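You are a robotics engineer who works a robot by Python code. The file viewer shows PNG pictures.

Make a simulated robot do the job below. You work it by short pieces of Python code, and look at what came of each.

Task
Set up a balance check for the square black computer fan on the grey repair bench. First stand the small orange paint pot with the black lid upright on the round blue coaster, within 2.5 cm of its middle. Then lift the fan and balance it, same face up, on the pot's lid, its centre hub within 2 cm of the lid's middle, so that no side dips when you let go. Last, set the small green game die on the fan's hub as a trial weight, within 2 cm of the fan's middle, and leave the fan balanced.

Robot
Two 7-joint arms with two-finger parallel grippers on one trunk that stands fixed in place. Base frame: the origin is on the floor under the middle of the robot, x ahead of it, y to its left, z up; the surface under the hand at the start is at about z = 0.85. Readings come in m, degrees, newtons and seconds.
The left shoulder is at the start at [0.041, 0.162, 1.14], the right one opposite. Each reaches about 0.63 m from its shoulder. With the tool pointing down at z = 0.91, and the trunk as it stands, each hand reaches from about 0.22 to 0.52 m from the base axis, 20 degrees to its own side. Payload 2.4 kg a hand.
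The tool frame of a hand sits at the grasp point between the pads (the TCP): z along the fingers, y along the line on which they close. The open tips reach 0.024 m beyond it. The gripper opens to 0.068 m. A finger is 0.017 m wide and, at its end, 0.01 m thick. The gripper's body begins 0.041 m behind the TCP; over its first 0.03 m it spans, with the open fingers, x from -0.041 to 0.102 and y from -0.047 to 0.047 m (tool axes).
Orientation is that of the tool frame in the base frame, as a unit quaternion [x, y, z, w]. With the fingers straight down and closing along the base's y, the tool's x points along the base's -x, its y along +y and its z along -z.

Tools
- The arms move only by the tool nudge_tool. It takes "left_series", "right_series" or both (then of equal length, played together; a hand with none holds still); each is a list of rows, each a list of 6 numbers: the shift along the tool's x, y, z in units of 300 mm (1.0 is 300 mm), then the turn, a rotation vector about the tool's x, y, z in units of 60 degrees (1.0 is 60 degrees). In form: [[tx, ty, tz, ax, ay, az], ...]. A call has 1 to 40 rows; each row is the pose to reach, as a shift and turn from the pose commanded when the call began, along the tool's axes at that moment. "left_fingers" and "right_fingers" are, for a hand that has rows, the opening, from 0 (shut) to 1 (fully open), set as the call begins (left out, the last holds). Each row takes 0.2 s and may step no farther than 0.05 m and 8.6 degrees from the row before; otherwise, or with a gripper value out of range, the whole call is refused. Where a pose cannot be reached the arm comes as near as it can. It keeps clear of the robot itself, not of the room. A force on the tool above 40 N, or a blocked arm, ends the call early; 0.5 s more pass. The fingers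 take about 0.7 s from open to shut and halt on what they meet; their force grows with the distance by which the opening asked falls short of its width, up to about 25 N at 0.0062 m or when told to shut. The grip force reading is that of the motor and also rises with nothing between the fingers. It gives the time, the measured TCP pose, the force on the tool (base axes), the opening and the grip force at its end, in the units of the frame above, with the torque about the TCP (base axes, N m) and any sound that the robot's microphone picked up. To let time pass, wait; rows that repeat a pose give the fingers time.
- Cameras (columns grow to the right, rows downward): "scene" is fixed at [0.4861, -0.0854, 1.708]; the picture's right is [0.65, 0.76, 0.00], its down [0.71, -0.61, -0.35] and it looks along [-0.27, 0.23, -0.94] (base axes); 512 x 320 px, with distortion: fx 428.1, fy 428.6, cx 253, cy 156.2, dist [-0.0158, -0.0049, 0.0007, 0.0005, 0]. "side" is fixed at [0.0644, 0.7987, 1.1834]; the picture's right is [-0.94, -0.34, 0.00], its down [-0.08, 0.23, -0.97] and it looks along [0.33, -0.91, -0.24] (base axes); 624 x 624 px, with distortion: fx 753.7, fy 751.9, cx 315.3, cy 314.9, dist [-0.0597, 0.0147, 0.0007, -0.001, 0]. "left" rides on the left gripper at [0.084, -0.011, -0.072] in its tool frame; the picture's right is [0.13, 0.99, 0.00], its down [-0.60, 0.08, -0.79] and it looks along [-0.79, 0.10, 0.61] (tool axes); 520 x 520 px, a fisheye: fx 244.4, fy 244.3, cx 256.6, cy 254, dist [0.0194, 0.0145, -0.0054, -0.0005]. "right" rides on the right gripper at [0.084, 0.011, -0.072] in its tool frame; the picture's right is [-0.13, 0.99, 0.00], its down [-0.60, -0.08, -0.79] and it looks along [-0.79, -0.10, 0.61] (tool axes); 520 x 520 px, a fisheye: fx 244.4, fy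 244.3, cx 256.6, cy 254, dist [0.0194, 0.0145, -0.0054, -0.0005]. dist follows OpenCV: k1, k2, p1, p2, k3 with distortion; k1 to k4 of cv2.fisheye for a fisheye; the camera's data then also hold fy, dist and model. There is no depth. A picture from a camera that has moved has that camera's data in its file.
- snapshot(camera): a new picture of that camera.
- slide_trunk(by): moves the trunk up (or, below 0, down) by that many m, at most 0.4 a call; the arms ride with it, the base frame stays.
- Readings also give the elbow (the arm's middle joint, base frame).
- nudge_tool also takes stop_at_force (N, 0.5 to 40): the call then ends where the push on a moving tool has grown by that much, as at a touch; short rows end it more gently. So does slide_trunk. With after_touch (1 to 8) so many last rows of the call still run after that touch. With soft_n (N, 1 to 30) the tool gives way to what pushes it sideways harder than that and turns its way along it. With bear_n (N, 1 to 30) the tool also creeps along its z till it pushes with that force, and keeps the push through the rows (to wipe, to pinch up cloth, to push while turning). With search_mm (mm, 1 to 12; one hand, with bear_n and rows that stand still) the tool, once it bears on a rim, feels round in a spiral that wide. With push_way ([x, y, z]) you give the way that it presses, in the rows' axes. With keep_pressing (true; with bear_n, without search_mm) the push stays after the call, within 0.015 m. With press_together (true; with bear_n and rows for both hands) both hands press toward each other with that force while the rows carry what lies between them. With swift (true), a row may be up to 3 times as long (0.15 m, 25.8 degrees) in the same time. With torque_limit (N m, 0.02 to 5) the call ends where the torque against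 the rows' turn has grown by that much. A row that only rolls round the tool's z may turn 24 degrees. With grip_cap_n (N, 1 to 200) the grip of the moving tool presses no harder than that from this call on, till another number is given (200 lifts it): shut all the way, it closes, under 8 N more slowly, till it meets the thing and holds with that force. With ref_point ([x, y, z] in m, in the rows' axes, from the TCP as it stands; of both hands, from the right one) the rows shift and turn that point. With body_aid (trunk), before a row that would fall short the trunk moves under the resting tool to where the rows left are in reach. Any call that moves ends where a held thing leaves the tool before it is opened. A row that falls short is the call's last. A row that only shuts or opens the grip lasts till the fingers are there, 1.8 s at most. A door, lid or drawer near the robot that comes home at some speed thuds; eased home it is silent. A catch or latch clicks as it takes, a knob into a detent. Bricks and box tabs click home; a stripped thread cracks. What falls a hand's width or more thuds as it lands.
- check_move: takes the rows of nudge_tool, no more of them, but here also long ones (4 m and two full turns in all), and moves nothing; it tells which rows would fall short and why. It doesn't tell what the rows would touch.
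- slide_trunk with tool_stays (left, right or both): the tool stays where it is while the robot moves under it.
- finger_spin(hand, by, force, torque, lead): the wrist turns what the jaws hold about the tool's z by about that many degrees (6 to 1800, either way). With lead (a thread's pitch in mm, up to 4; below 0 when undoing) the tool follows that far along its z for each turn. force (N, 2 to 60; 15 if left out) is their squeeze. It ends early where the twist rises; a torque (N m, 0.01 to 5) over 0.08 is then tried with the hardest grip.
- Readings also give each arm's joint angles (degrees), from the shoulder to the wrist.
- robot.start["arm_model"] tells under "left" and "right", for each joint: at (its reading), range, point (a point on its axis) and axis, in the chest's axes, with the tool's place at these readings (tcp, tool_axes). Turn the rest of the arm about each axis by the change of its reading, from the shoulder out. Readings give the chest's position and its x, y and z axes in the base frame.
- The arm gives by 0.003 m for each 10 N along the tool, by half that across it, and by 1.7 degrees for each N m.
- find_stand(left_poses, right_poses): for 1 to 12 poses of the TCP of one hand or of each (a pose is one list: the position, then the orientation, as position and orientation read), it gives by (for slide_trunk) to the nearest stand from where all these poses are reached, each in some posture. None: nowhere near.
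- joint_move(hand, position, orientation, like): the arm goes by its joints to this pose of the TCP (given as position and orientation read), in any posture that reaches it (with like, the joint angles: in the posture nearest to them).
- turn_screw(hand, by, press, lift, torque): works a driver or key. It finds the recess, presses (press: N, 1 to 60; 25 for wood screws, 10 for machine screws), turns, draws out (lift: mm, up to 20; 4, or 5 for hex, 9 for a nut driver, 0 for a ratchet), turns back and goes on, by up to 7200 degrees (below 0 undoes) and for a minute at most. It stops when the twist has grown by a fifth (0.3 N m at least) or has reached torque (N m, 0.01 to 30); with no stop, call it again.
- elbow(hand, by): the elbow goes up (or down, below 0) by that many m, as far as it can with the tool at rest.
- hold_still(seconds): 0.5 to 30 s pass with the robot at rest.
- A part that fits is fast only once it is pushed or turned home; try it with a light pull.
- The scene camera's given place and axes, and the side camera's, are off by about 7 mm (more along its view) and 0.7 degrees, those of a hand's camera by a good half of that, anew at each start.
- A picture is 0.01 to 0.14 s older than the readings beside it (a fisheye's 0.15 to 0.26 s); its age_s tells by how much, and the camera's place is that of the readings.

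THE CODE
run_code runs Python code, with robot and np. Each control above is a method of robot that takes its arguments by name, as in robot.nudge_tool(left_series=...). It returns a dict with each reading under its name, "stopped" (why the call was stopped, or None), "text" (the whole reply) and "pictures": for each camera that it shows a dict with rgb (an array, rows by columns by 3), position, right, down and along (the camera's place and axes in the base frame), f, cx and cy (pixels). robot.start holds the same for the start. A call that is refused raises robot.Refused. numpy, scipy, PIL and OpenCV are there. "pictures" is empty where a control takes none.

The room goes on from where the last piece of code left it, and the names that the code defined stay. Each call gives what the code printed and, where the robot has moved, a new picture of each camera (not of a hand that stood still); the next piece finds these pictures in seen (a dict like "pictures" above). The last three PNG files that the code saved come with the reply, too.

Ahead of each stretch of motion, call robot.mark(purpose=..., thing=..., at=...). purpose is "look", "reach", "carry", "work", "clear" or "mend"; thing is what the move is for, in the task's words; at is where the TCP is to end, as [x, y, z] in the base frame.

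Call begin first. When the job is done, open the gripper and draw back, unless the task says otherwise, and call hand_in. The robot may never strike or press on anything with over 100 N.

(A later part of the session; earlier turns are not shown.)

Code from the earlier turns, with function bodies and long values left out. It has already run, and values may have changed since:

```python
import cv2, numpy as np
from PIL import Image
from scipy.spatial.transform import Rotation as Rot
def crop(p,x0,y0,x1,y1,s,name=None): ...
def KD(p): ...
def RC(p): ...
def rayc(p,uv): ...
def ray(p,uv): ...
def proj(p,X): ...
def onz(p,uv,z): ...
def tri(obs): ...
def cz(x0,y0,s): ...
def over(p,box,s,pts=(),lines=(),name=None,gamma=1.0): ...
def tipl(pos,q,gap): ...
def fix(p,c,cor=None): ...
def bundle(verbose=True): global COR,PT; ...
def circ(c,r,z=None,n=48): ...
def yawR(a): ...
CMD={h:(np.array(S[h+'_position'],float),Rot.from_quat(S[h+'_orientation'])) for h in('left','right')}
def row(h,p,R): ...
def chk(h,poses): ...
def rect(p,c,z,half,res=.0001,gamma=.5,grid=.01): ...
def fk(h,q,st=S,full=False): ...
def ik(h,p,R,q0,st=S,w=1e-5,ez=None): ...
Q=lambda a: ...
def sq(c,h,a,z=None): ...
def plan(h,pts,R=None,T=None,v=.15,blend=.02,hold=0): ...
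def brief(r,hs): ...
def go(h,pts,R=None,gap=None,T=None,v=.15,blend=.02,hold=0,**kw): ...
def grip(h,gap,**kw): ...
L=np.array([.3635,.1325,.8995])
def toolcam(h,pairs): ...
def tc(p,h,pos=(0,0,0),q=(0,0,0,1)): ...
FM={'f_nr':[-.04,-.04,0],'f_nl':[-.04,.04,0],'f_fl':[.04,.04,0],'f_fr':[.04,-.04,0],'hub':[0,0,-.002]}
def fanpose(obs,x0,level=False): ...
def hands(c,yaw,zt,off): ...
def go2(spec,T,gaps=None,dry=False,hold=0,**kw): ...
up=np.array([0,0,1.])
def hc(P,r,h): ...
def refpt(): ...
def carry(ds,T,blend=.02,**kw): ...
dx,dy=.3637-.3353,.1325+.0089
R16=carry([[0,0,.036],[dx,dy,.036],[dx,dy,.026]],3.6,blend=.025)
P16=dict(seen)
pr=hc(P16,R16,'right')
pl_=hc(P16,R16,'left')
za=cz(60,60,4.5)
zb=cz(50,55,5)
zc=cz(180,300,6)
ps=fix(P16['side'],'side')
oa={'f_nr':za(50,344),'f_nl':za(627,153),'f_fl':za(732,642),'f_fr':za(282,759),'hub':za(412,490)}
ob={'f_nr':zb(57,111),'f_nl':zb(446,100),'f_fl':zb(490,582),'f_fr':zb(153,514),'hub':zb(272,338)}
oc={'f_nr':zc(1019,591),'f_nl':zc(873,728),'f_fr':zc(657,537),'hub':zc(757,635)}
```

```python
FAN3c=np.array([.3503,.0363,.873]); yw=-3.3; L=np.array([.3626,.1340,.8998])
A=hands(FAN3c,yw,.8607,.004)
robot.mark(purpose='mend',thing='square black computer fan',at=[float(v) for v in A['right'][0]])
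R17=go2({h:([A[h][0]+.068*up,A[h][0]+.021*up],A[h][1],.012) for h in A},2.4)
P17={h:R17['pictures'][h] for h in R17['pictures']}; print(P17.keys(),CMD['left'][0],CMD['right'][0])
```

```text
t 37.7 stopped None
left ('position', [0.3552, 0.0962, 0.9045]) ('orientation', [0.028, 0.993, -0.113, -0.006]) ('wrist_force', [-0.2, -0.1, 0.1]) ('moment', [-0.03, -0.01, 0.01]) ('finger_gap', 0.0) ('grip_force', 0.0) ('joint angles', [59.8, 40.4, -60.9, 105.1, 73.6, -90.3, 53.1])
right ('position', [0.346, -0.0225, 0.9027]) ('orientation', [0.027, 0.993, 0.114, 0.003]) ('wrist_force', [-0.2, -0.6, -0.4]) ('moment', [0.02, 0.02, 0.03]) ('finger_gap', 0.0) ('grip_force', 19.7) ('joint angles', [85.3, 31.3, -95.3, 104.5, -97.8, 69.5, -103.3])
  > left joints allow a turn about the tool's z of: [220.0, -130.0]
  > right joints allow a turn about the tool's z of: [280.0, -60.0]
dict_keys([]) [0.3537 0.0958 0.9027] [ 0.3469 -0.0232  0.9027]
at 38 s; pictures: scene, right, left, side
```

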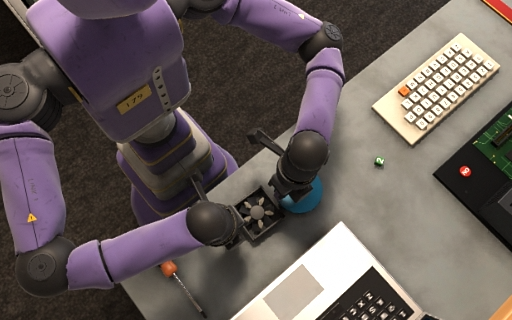

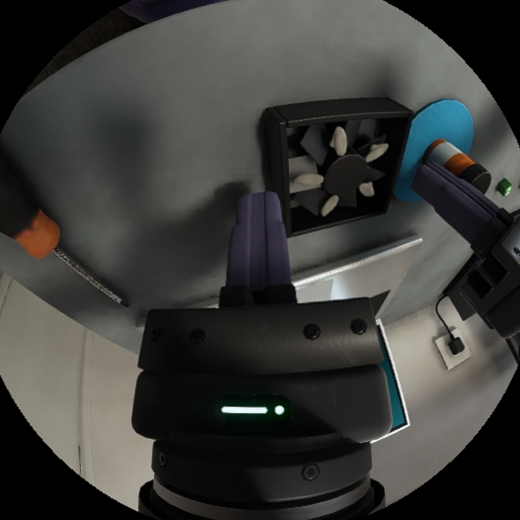

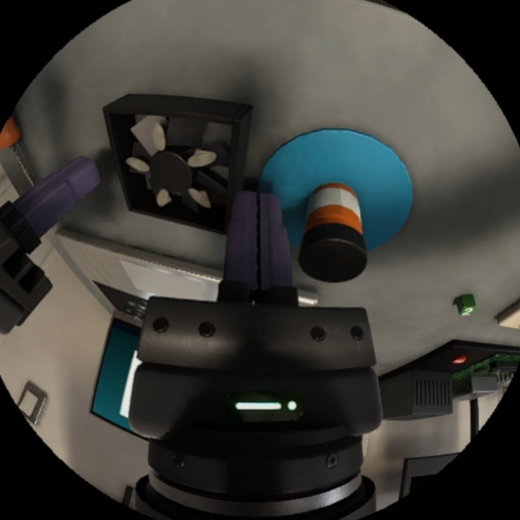

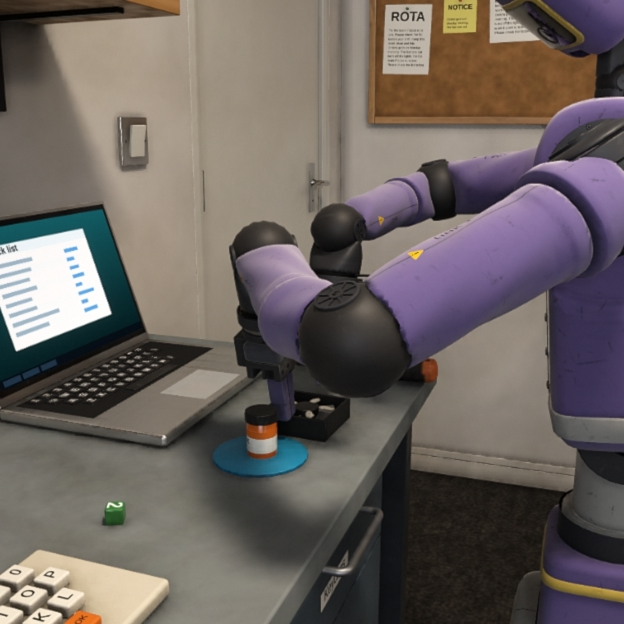

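```python
P17=dict(seen); pr=hc(P17,R17,'right'); pl_=hc(P17,R17,'left')
TT=tipl(R17['right_position'],R17['right_orientation'],.001)+tipl(R17['left_position'],R17['left_orientation'],.001)
over(pr,(225,80,495,250),5,lines=[sq(FAN3c,.04,yw),circ(L,.017)]+TT,name='a.png',gamma=.5)
Rl_=Rot.from_quat(R17['left_orientation']); edge=R17['left_position']+Rl_.apply(np.c_[np.full(9,.0085),np.full(9,.0125),np.linspace(.024,-.03,9)])
over(pl_,(75,85,385,305),4.5,lines=[sq(FAN3c,.04,yw),circ(L,.017),edge]+TT,name='b.png',gamma=.5)
```

```text
at 38 s; pictures: a.png, b.png
```

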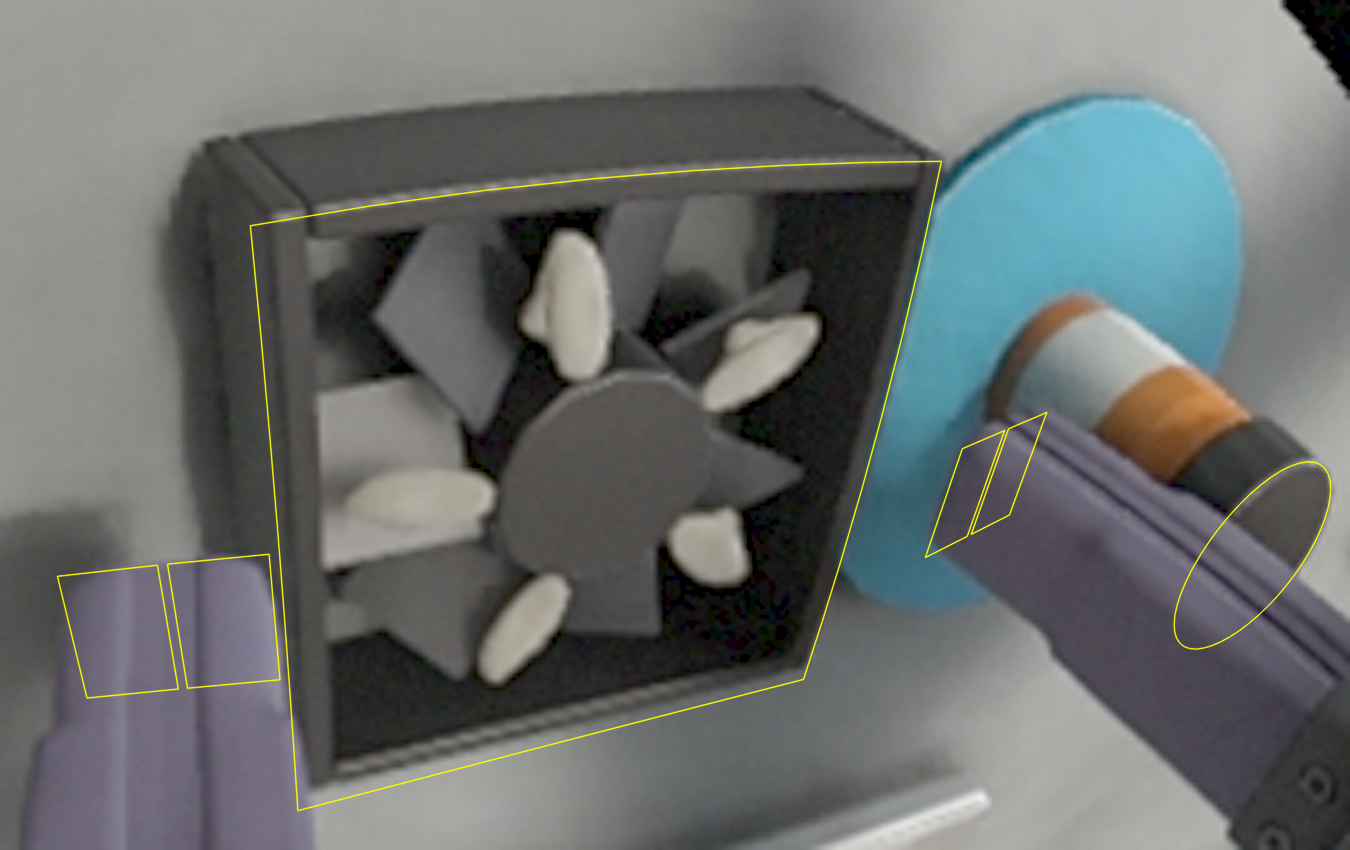

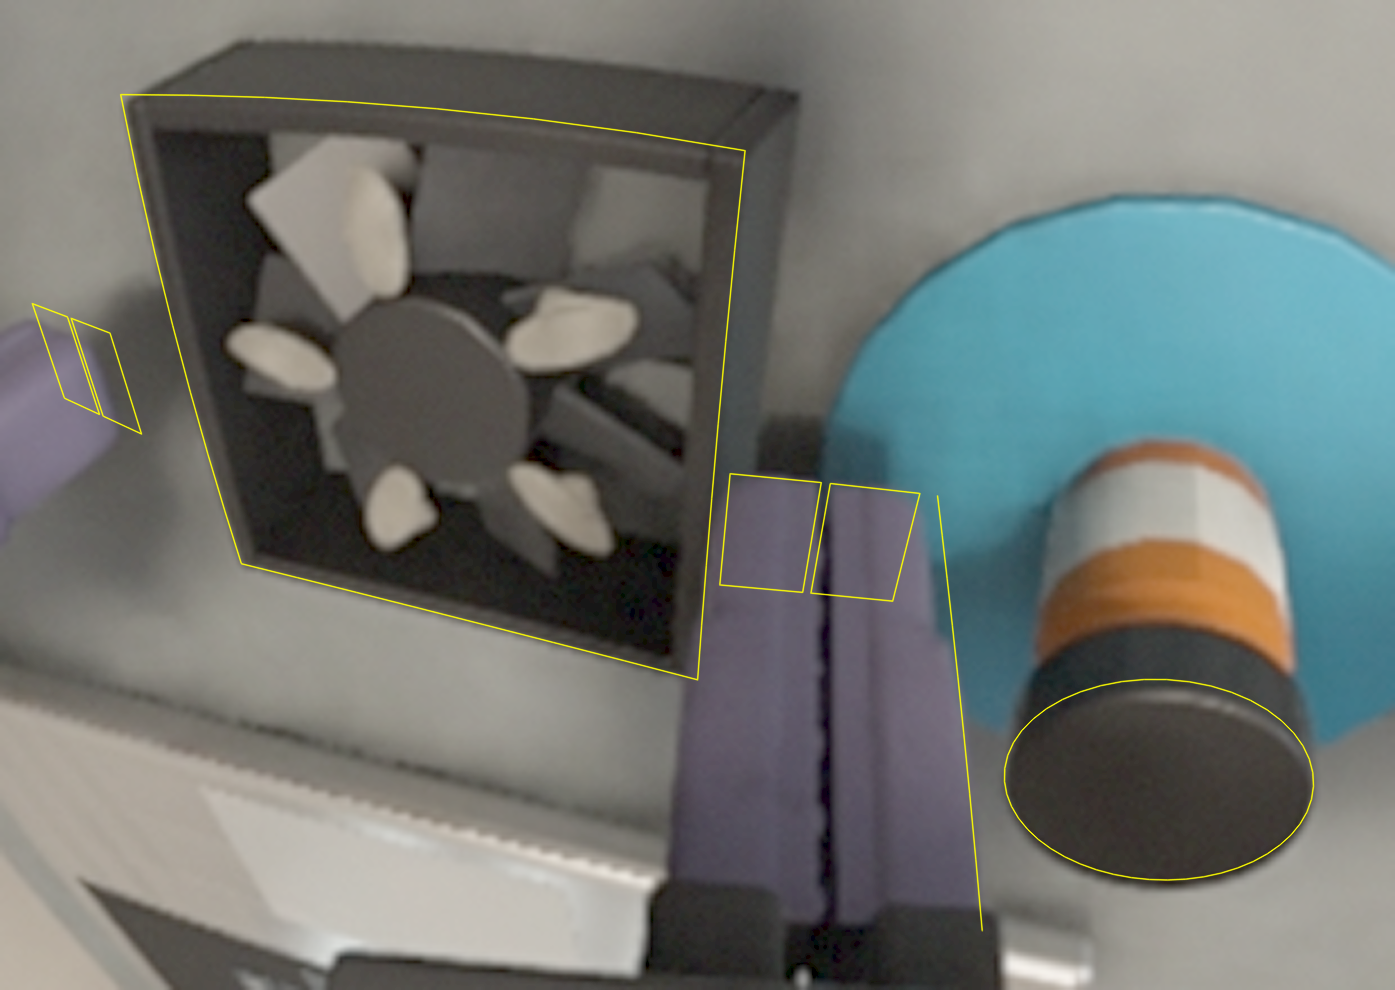

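```python
for h in CMD: CMD[h]=(.25*CMD[h][0]+.75*np.array(R17[h+'_position']),CMD[h][1])
B={'left':hands(FAN3c,yw,.860,.0005)['left'],'right':hands(FAN3c,yw,.860,.0015)['right']}
R18=go2({h:([B[h][0]],B[h][1]) for h in B},1.2)
if not R18['stopped'] and max(abs(R18[h+'_wrist_force'][2]) for h in B)<3:
    R19=go2({h:([CMD[h][0]],CMD[h][1]) for h in B},1.6,bear_n=16,press_together=True,ref_point=refpt())
```

```text
t 39.2 stopped None
left ('position', [0.3537, 0.0913, 0.8802]) ('orientation', [0.028, 0.993, -0.113, -0.006]) ('wrist_force', [0.1, 0.5, -0.7]) ('moment', [0.03, -0.01, -0.04]) ('finger_gap', 0.0) ('grip_force', 0.1) ('joint angles', [57.1, 39.4, -62.5, 103.2, 70.6, -87.2, 52.1])
right ('position', [0.3466, -0.0222, 0.8823]) ('orientation', [0.027, 0.993, 0.114, 0.003]) ('wrist_force', [0.3, 0.2, -0.3]) ('moment', [-0.01, 0.01, 0.01]) ('finger_gap', 0.0) ('grip_force', 19.5) ('joint angles', [82.5, 30.2, -96.7, 102.0, -100.4, 67.1, -104.0])
  > left joints allow a turn about the tool's z of: [220.0, -140.0]
  > right joints allow a turn about the tool's z of: [280.0, -60.0]
t 40.9 stopped None
left ('position', [0.3543, 0.0875, 0.8805]) ('orientation', [0.029, 0.994, -0.106, -0.005]) ('wrist_force', [0.5, 14.9, -0.7]) ('moment', [0.32, 0.01, 0.0]) ('finger_gap', 0.0) ('grip_force', 0.0) ('joint angles', [57.5, 38.2, -63.0, 103.2, 69.6, -87.9, 53.0])
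right ('position', [0.3488, -0.0169, 0.8809]) ('orientation', [0.029, 0.994, 0.106, 0.003]) ('wrist_force', [-1.2, -14.1, 0.1]) ('moment', [-0.34, 0.01, 0.0]) ('finger_gap', 0.0) ('grip_force', 19.1) ('joint angles', [82.7, 28.6, -96.8, 100.9, -100.5, 67.9, -103.4])
  > left joints allow a turn about the tool's z of: [230.0, -140.0]
  > right joints allow a turn about the tool's z of: [280.0, -70.0]
at 41 s; pictures: scene, right, left, side
```

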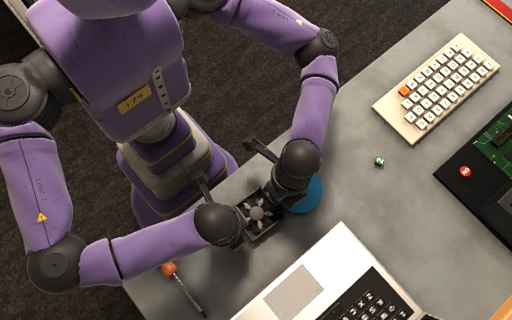

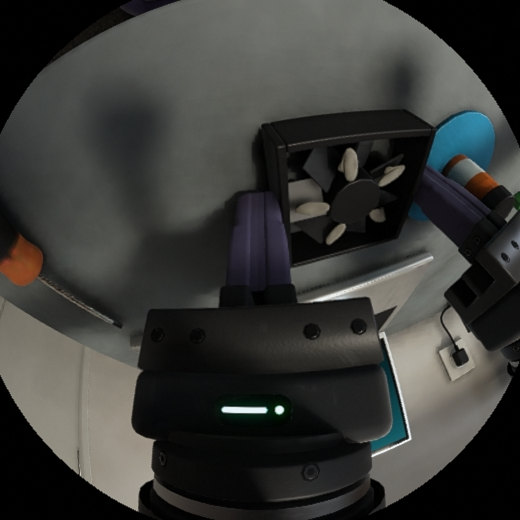

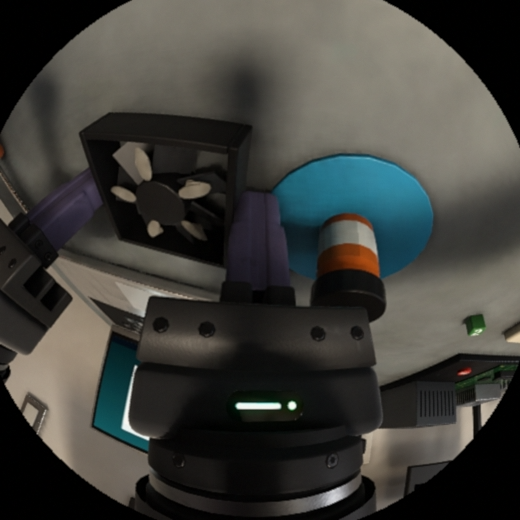

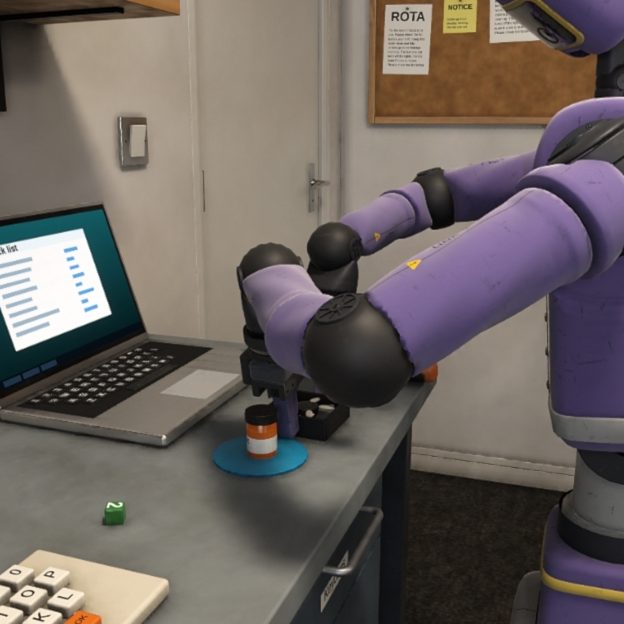

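```python
P19=dict(seen)
d=np.array([L[0]-.3515,L[1]-.0355,.0515])
robot.mark(purpose='carry',thing="square black computer fan onto the pot's lid",at=[float(v) for v in CMD['right'][0]+d])
def carry(dv,n,ramp=4,hold=0,F=16,**kw):
    w=np.minimum(1,np.minimum(np.arange(1,n+1),np.arange(n,0,-1))/ramp); u=list(np.cumsum(w)/w.sum())+[1.]*hold
    a={h+'_series':[[float(x) for x in row(h,CMD[h][0]+t*np.array(dv),CMD[h][1])] for t in u] for h in CMD}
    c=robot.check_move(**a)['text']
    if 'every row is in reach' not in c: raise RuntimeError(c)
    r=robot.nudge_tool(**a,bear_n=F,press_together=True,ref_point=refpt(),**kw)
    for h in CMD: CMD[h]=(np.array(r[h+'_position'],float),CMD[h][1])
    brief(r,list(CMD)); return r
R20=carry([0,0,.061],14,F=18)
```

```text
t 44.2 stopped None
left ('position', [0.3545, 0.0863, 0.9414]) ('orientation', [0.03, 0.994, -0.104, -0.003]) ('wrist_force', [0.2, 17.2, -0.8]) ('moment', [0.36, -0.02, 0.02]) ('finger_gap', 0.0) ('grip_force', 0.0) ('joint angles', [64.4, 38.3, -58.7, 107.6, 76.6, -96.7, 57.5])
right ('position', [0.3493, -0.0186, 0.9415]) ('orientation', [0.029, 0.994, 0.104, 0.002]) ('wrist_force', [-0.2, -17.2, -0.3]) ('moment', [-0.37, 0.02, 0.02]) ('finger_gap', 0.0) ('grip_force', 19.5) ('joint angles', [89.8, 29.9, -91.8, 105.2, -93.2, 75.1, -101.6])
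  > left joints allow a turn about the tool's z of: [230.0, -120.0]
  > right joints allow a turn about the tool's z of: [270.0, -70.0]
at 44 s; pictures: scene, right, left, side
```

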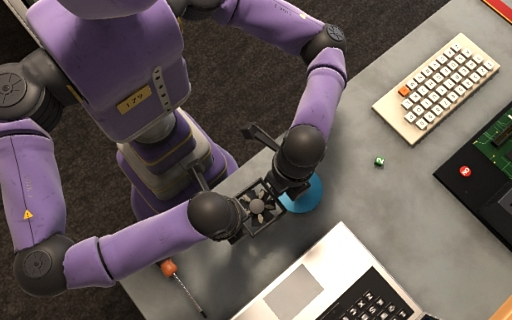

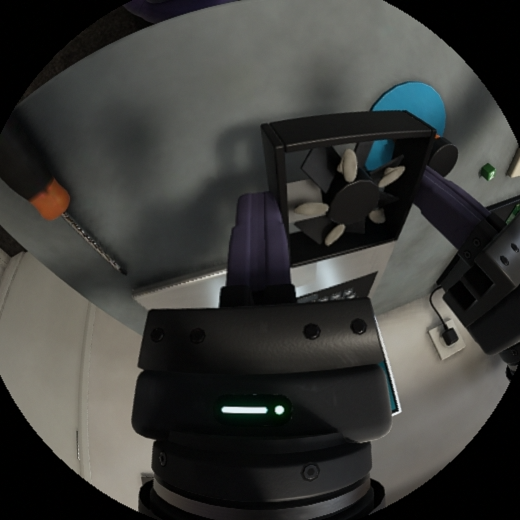

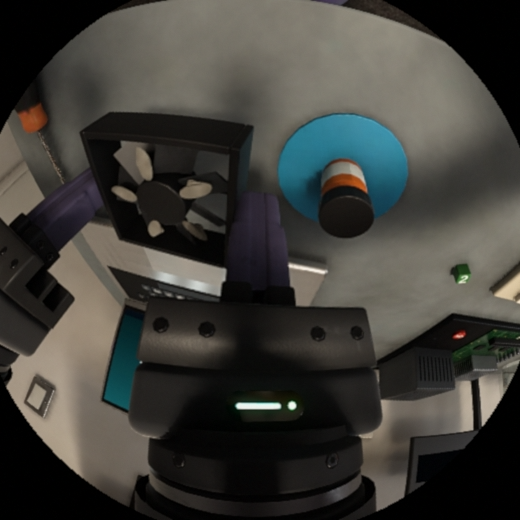

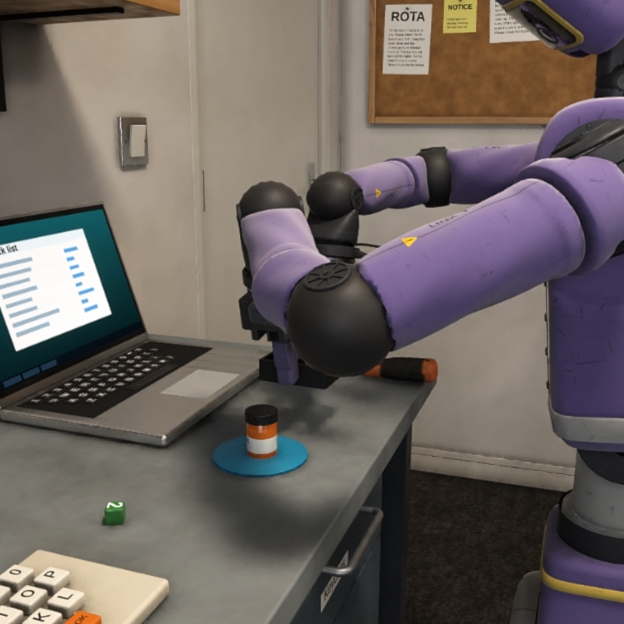

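```python
P20=dict(seen); pr=hc(P20,R20,'right'); pl_=hc(P20,R20,'left')
over(pr,(240,95,470,275),5,name='a.png',gamma=.5)
over(pl_,(70,100,390,275),4,lines=[circ(L,.017)],name='b.png',gamma=.5)
```

```text
at 44 s; pictures: a.png, b.png
```

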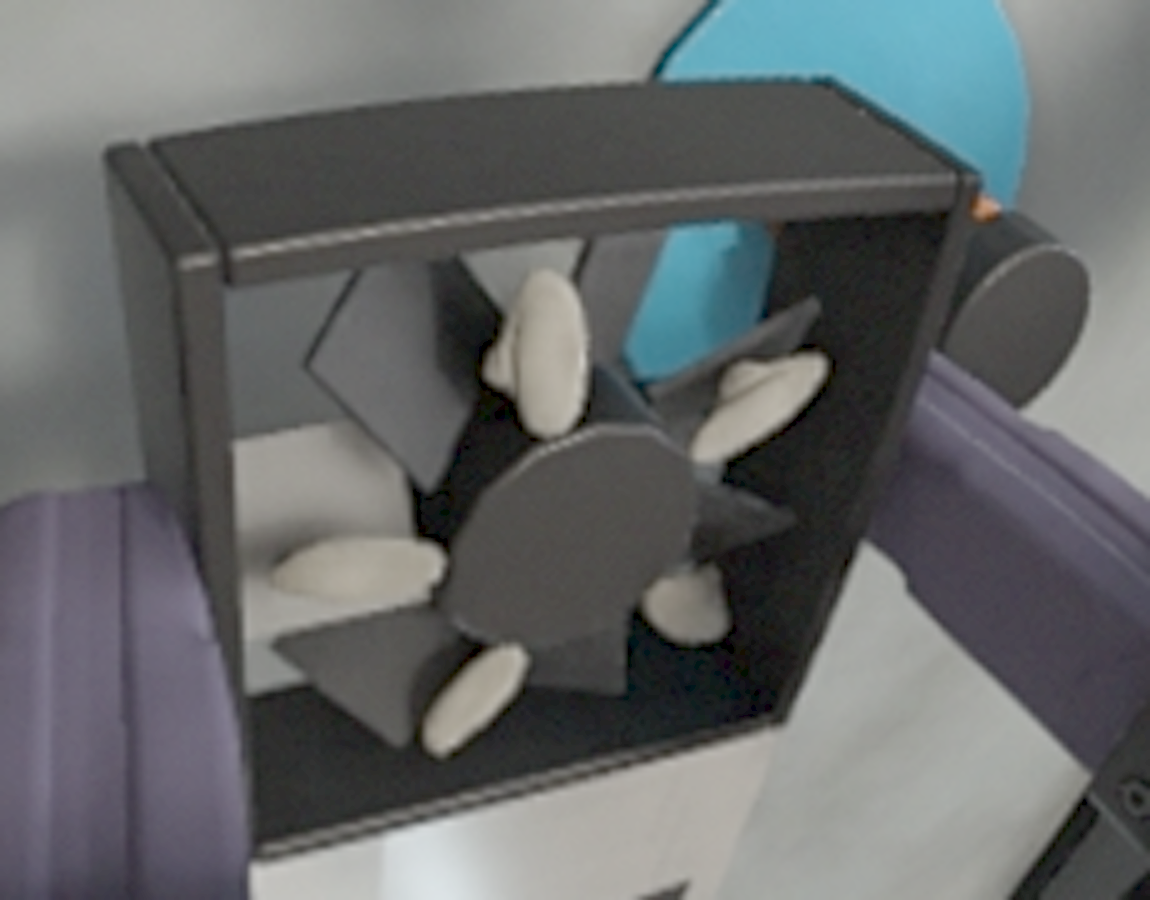

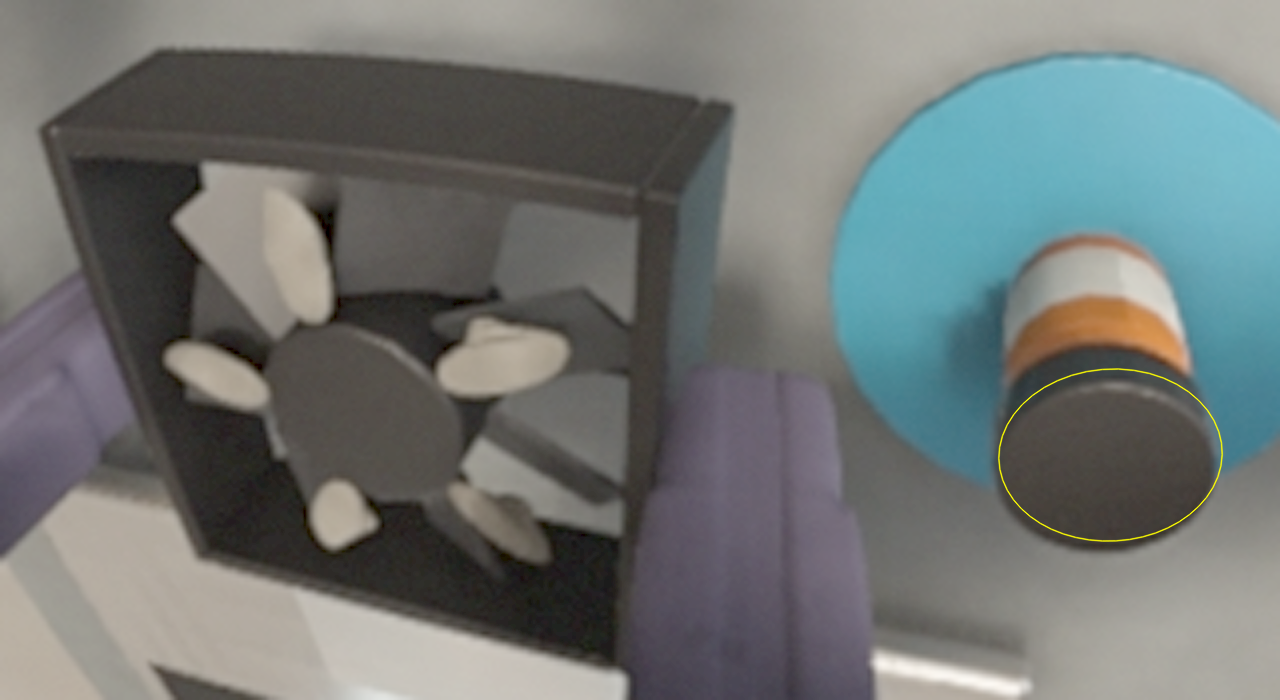

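```python
za=cz(240,95,5);zb=cz(70,100,4)
FM.update({'b_nr':[-.04,-.04,-.025],'b_nl':[-.04,.04,-.025]})
oa={'f_nr':za(173,262),'f_nl':za(983,179),'f_fl':za(786,723),'f_fr':za(228,868),'hub':za(570,534),'b_nr':za(102,147),'b_nl':za(830,75)}
ob={'f_nr':zb(38,130),'f_nl':zb(680,200),'f_fr':zb(198,557),'hub':zb(363,411),'b_nr':zb(160,47),'b_nl':zb(736,103)}
del oa['f_fr']
for o_ in([(pr,oa)],[(pl_,ob)],[(pr,oa),(pl_,ob)]): FAN4=fanpose(o_,[.352,.034,.934])
print(onz(pl_,zb(1105,467),L[2]))
assert np.abs(np.degrees(FAN4[3:5])).max()<2.5 and FAN4[2]>.932
dv=[.3630-FAN4[0],.1338-FAN4[1],0]; print(dv)
R21=carry(dv,40,ramp=5,F=18)
```

```text
fan [0.3533 0.0341 0.9325] [ 1.6599  0.9725 -2.7209] res 1.04
fan [0.3535 0.033  0.9324] [-0.8897  0.5084 -3.6116] res 0.96
fan [0.3527 0.0337 0.9336] [ 0.4435  0.7457 -3.1376] res 1.69
[[0.364  0.1336 0.8998]]
[np.float64(0.010283389907571994), np.float64(0.10012447069162009), 0]
t 52.5 stopped None
left ('position', [0.3659, 0.1874, 0.9411]) ('orientation', [0.03, 0.994, -0.105, -0.004]) ('wrist_force', [1.4, 16.5, -0.5]) ('moment', [0.38, -0.02, 0.04]) ('finger_gap', 0.0) ('grip_force', 0.0) ('joint angles', [61.1, 54.1, -52.8, 103.2, 82.4, -94.8, 38.9])
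right ('position', [0.359, 0.0819, 0.9406]) ('orientation', [0.029, 0.994, 0.103, 0.002]) ('wrist_force', [-0.5, -18.2, -1.0]) ('moment', [-0.37, 0.03, 0.01]) ('finger_gap', 0.0) ('grip_force', 18.7) ('joint angles', [89.6, 6.4, -91.3, 84.3, -93.4, 75.7, -99.0])
  > left joints allow a turn about the tool's z of: [210.0, -130.0]
  > right joints allow a turn about the tool's z of: [270.0, -70.0]
at 52 s; pictures: scene, right, left, side
```

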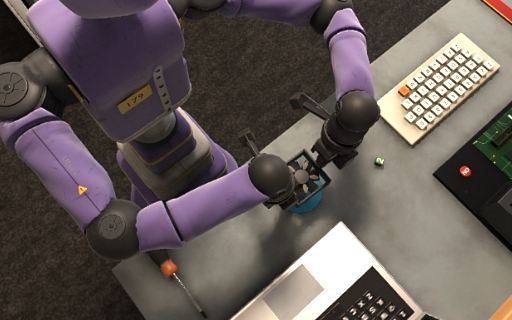

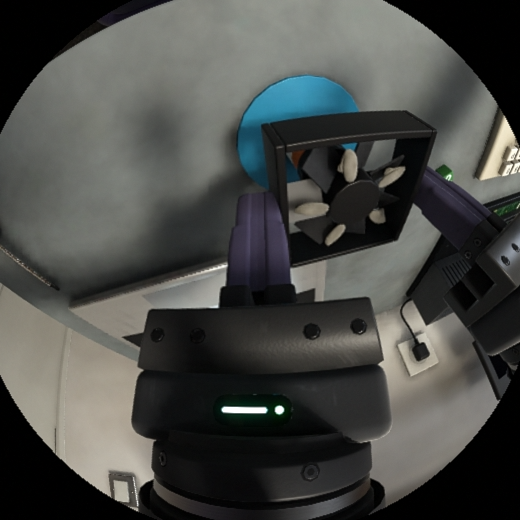

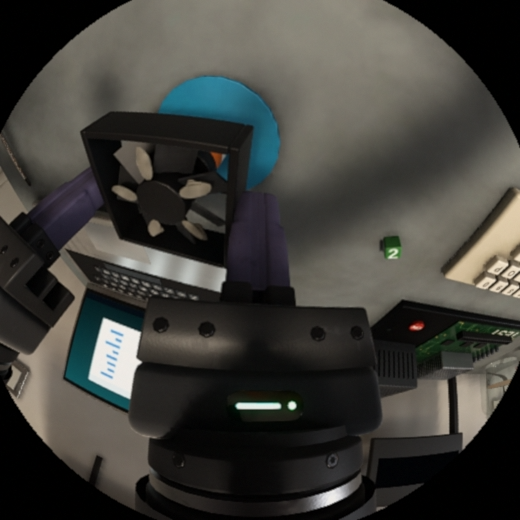

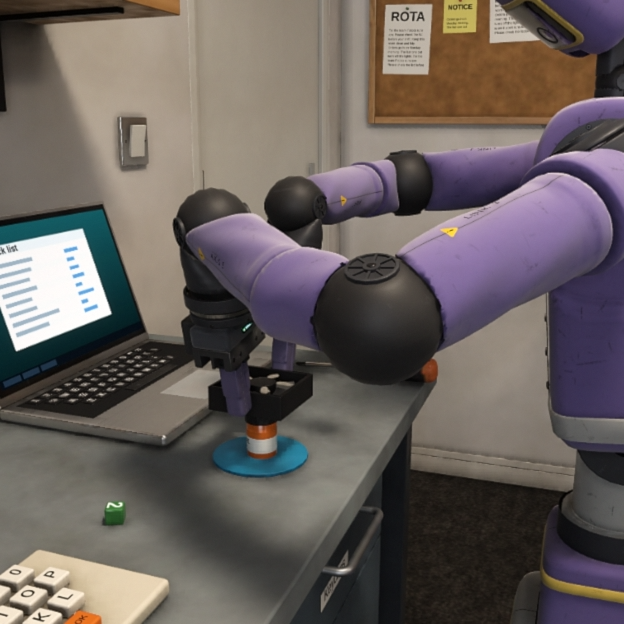

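```python
P21=dict(seen)
C=np.array([.3632,.1343,.933])
ln=[sq(C,.04,-3.5),sq(C,.04,-3.5,.908),circ(C,.0145,.931),circ(L,.016,.852)]
over(fix(P21['side'],'side'),(195,350,330,485),7,lines=ln,gamma=.5,name='a.png')
over(fix(P21['scene'],'scene'),(260,135,345,220),10,lines=[ln[0],ln[2]],gamma=.6,name='b.png')
a=over(hc(P21,R21,'right'),(230,65,450,275),3.5,lines=[circ(L,.017),ln[0]],gamma=.5)
b=over(hc(P21,R21,'left'),(70,65,290,275),3.5,lines=[circ(L,.017),ln[0]],gamma=.5)
Image.fromarray(np.hstack([a,b])).save('c.png')
```

```text
at 52 s; pictures: a.png, b.png, c.png
```

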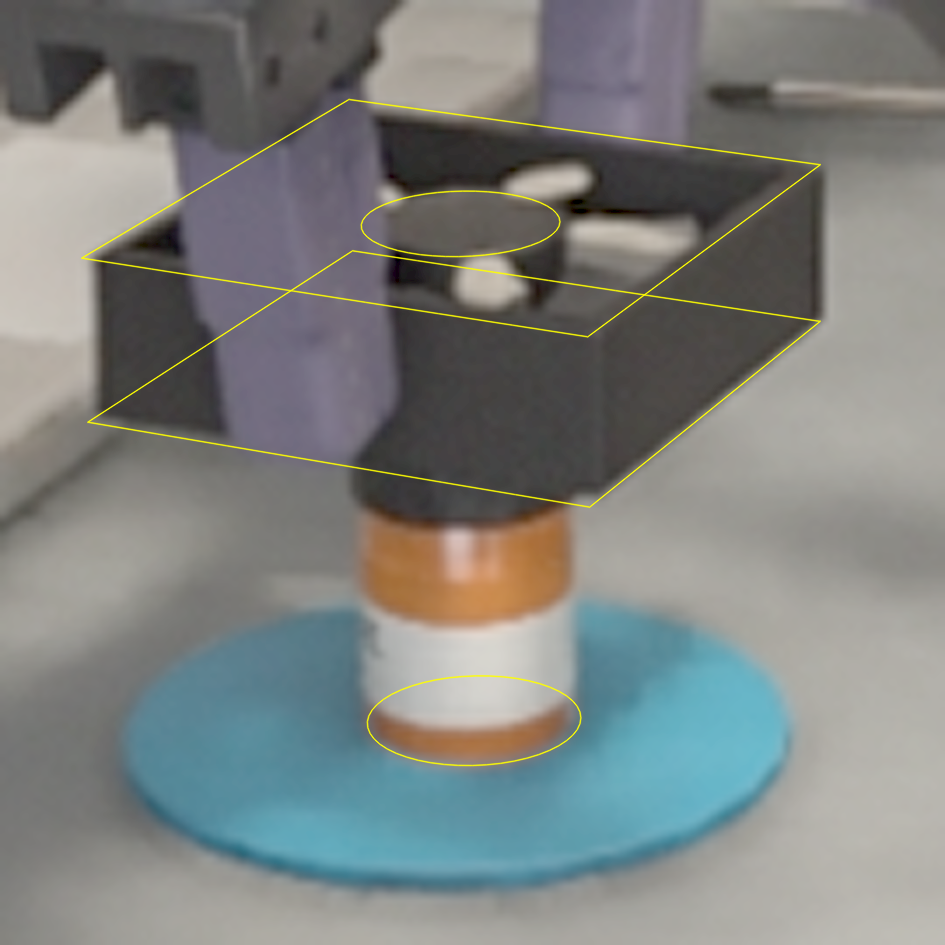

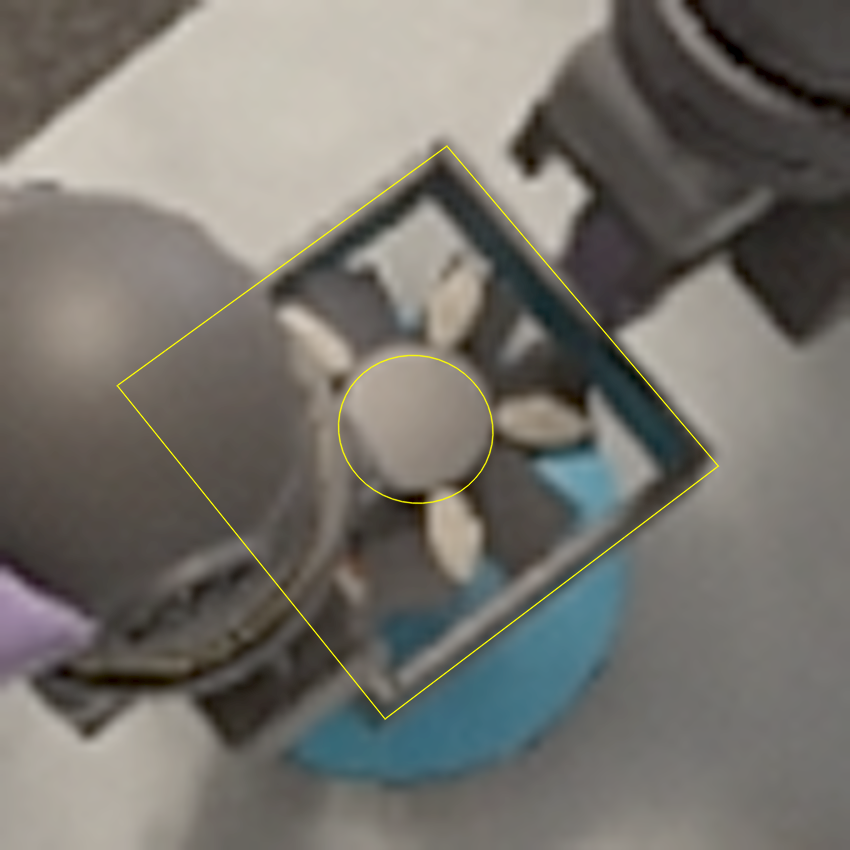

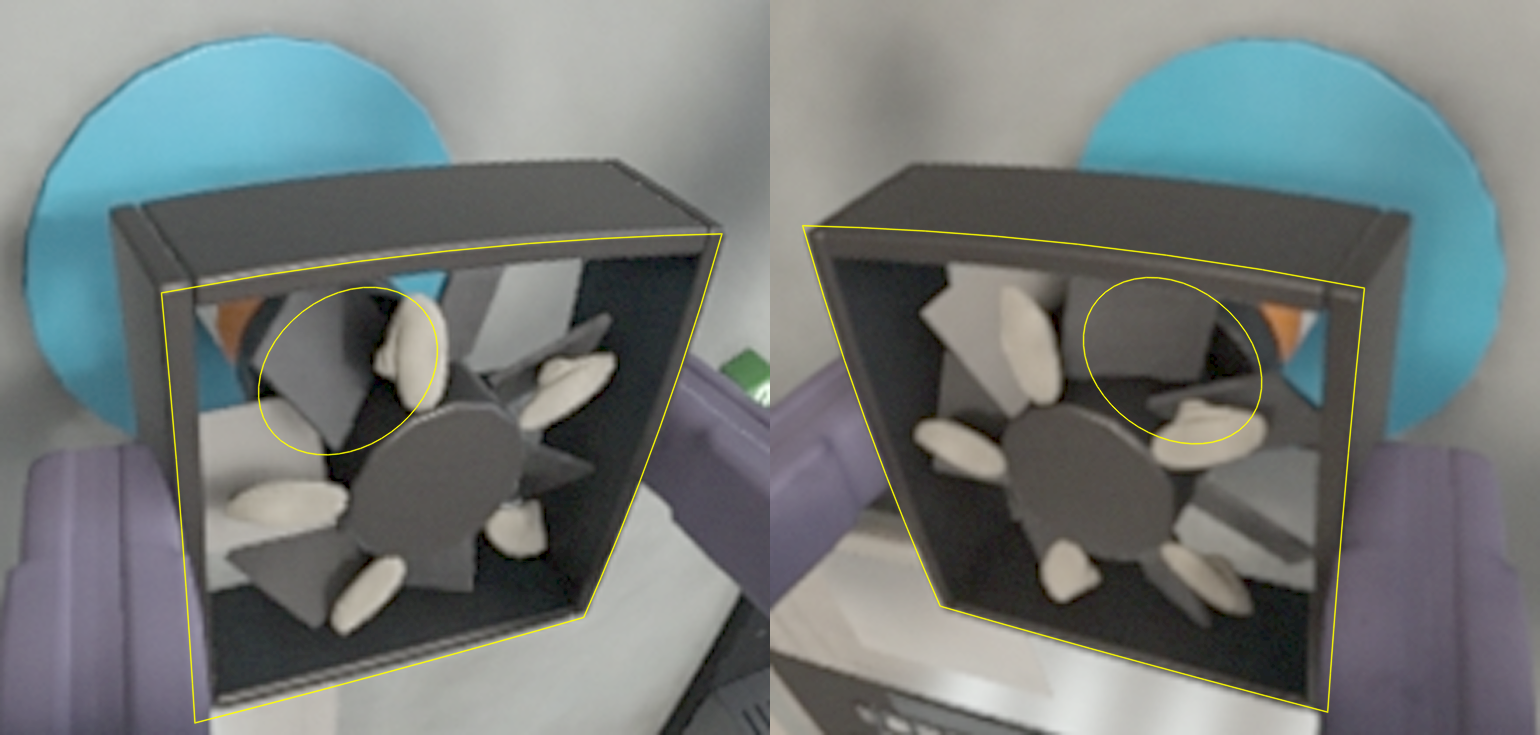

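```python
R22=carry([.0013,-.0003,-.0085],7,ramp=3,hold=3,F=17)
```

```text
t 54.6 stopped None
left ('position', [0.366, 0.1879, 0.9341]) ('orientation', [0.03, 0.994, -0.105, -0.004]) ('wrist_force', [0.6, 17.6, -0.4]) ('moment', [0.36, -0.04, -0.01]) ('finger_gap', 0.0) ('grip_force', 0.0) ('joint angles', [60.2, 53.7, -53.2, 102.4, 81.5, -93.8, 38.2])
right ('position', [0.3603, 0.0833, 0.9338]) ('orientation', [0.029, 0.994, 0.104, 0.002]) ('wrist_force', [-1.3, -17.7, -0.3]) ('moment', [-0.35, 0.04, 0.01]) ('finger_gap', 0.0) ('grip_force', 19.8) ('joint angles', [88.6, 6.4, -91.9, 83.8, -94.2, 74.7, -99.4])
  > left joints allow a turn about the tool's z of: [210.0, -130.0]
  > right joints allow a turn about the tool's z of: [270.0, -70.0]
at 55 s; pictures: scene, right, left, side
```

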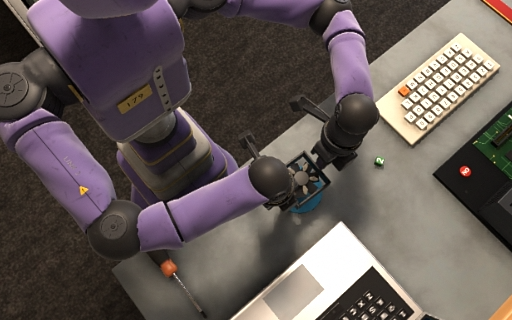

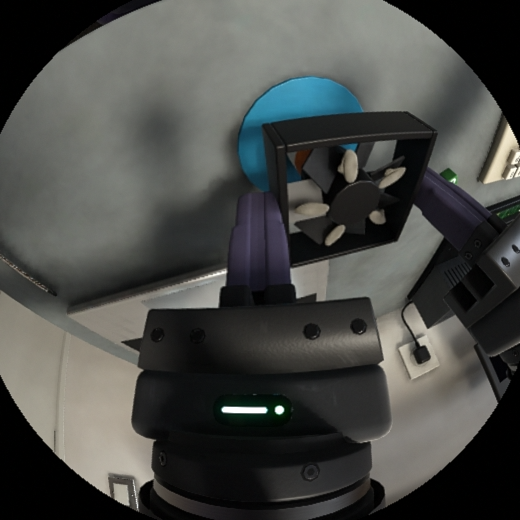

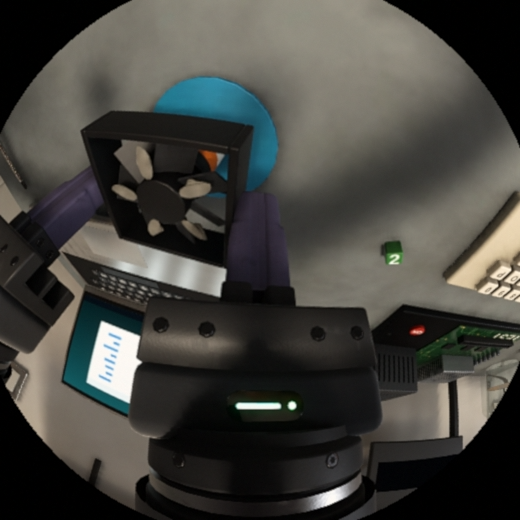

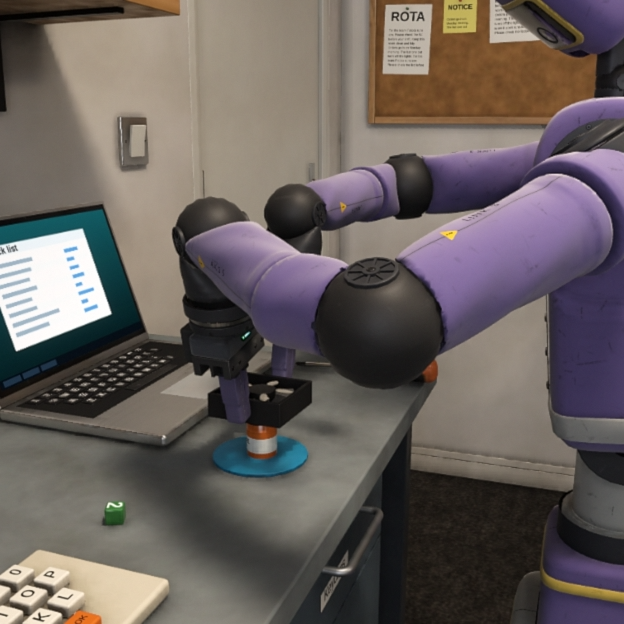

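```python
R23=carry([.0002,-.0008,-.0025],5,ramp=2,hold=3,F=10)
```

```text
t 56.5 stopped None
left ('position', [0.3656, 0.1865, 0.931]) ('orientation', [0.029, 0.994, -0.108, -0.002]) ('wrist_force', [0.0, 10.9, 3.7]) ('moment', [0.14, 0.03, 0.01]) ('finger_gap', 0.0) ('grip_force', 0.1) ('joint angles', [59.8, 53.8, -53.1, 102.0, 81.6, -93.2, 37.7])
right ('position', [0.3599, 0.0823, 0.9325]) ('orientation', [0.027, 0.994, 0.11, 0.003]) ('wrist_force', [-0.9, -10.9, 4.9]) ('moment', [-0.14, -0.01, 0.05]) ('finger_gap', 0.0) ('grip_force', 19.9) ('joint angles', [88.3, 7.0, -91.9, 84.0, -94.3, 74.2, -99.8])
  > left joints allow a turn about the tool's z of: [210.0, -140.0]
  > right joints allow a turn about the tool's z of: [270.0, -70.0]
at 56 s; pictures: scene, side
```

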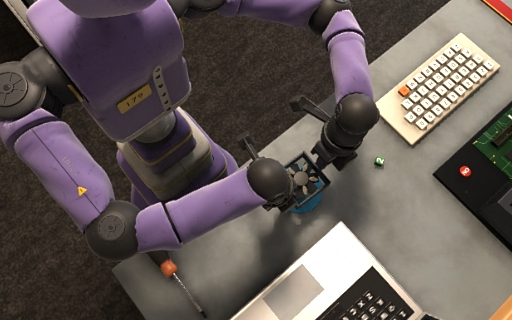

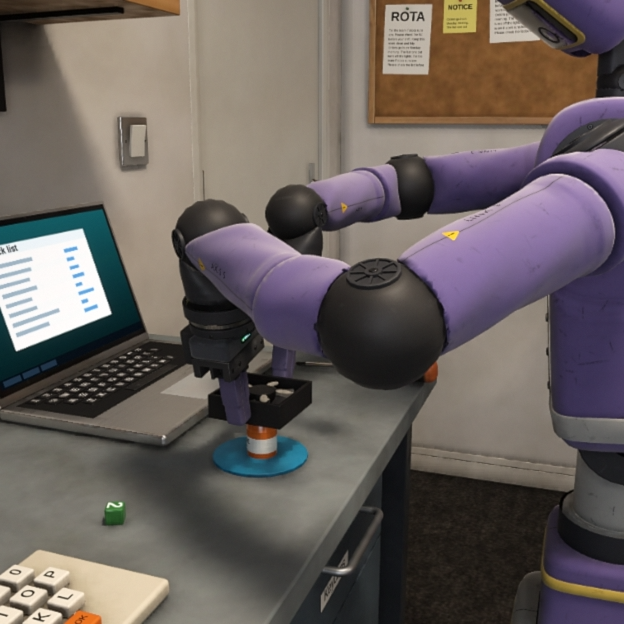

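```python
ax=Rot.from_euler('z',yw,degrees=True).apply([0,1,0])
robot.mark(purpose='clear',thing='square black computer fan',at=[float(v) for v in CMD['right'][0]-.016*ax])
ss=np.array([.4,.9,1.5,2.1,2.7,3.3,4,4.8,6,8,11,14,16])*1e-3
a={h+'_series':[[float(x) for x in row(h,CMD[h][0]+sg*s*ax+min(s*.25,.0006)*up,CMD[h][1])] for s in ss] for h,sg in(('left',1),('right',-1))}
print(robot.check_move(**a)['text'])
R24=robot.nudge_tool(**a); brief(R24,['left','right'])
for h in CMD: CMD[h]=(np.array(R24[h+'_position'],float),CMD[h][1])
```

```text
every row is in reach
t 60.0 stopped None
left ('position', [0.3658, 0.1995, 0.9319]) ('orientation', [0.03, 0.993, -0.112, -0.003]) ('wrist_force', [0.3, 0.3, -0.6]) ('moment', [0.04, 0.05, -0.01]) ('finger_gap', 0.0) ('grip_force', 0.0) ('joint angles', [59.1, 55.7, -52.3, 101.2, 82.7, -92.6, 35.0])
right ('position', [0.3575, 0.0671, 0.9322]) ('orientation', [0.026, 0.993, 0.113, 0.003]) ('wrist_force', [0.1, -0.6, 0.2]) ('moment', [0.02, 0.0, -0.01]) ('finger_gap', 0.0) ('grip_force', 19.9) ('joint angles', [88.2, 10.9, -91.9, 88.4, -94.6, 73.7, -99.5])
  > left joints allow a turn about the tool's z of: [200.0, -140.0]
  > right joints allow a turn about the tool's z of: [270.0, -70.0]
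at 60 s; pictures: scene, right, left, side
```

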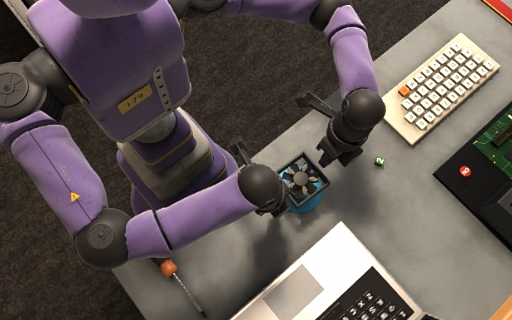

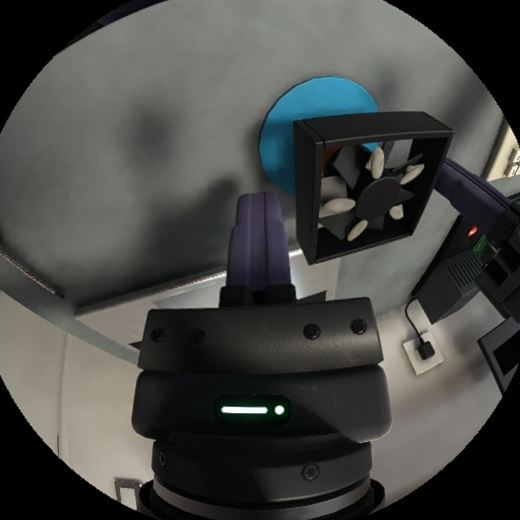

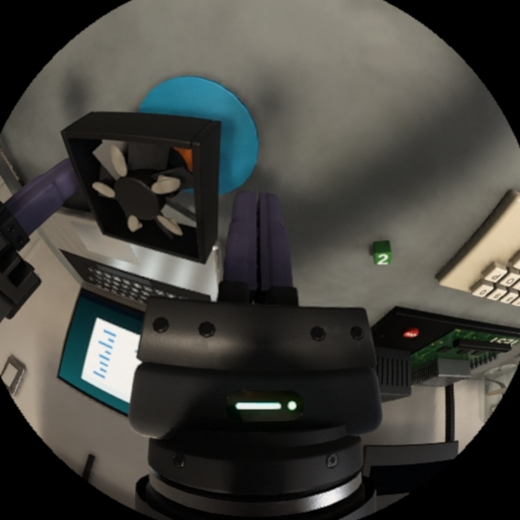

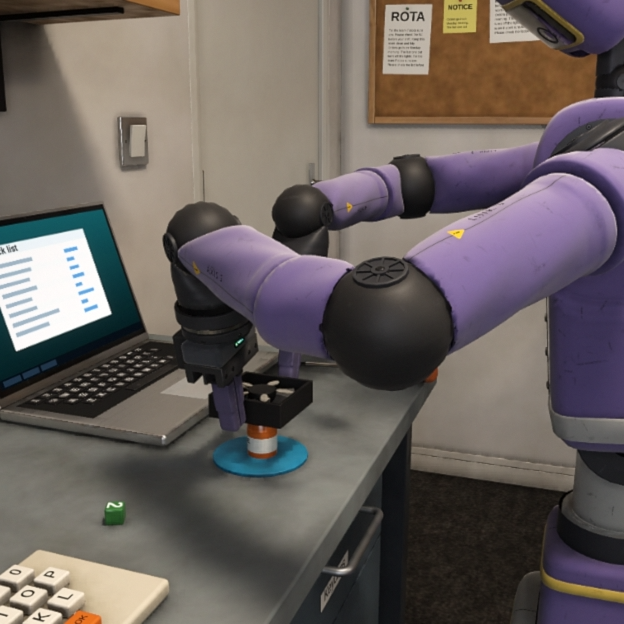

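```python
P24=dict(seen)
robot.mark(purpose='reach',thing='small green game die',at=[.4303,.3023,.878])
R25=go2({'left':([[.4303,.3023,.925]],yawR(27)),'right':([[.33,-.07,.98]],yawR(0))},1.8)
```

```text
t 62.3 stopped None
left ('position', [0.4309, 0.3033, 0.9256]) ('orientation', [-0.232, 0.973, -0.002, -0.001]) ('wrist_force', [-0.5, 0.4, 0.4]) ('moment', [0.01, 0.01, -0.03]) ('finger_gap', 0.0) ('grip_force', 0.0) ('joint angles', [69.0, 48.2, -55.1, 66.9, 68.5, -96.4, 39.1])
right ('position', [0.3311, -0.0708, 0.9803]) ('orientation', [-0.001, 1.0, 0.002, -0.002]) ('wrist_force', [0.2, 0.0, 0.4]) ('moment', [0.01, -0.02, 0.03]) ('finger_gap', 0.0) ('grip_force', 19.3) ('joint angles', [97.6, 36.1, -91.4, 112.9, -88.0, 89.0, -103.3])
  > left joints allow a turn about the tool's z of: [210.0, -140.0]
  > right joints allow a turn about the tool's z of: [270.0, -60.0]
at 62 s; pictures: scene, right, left, side
```

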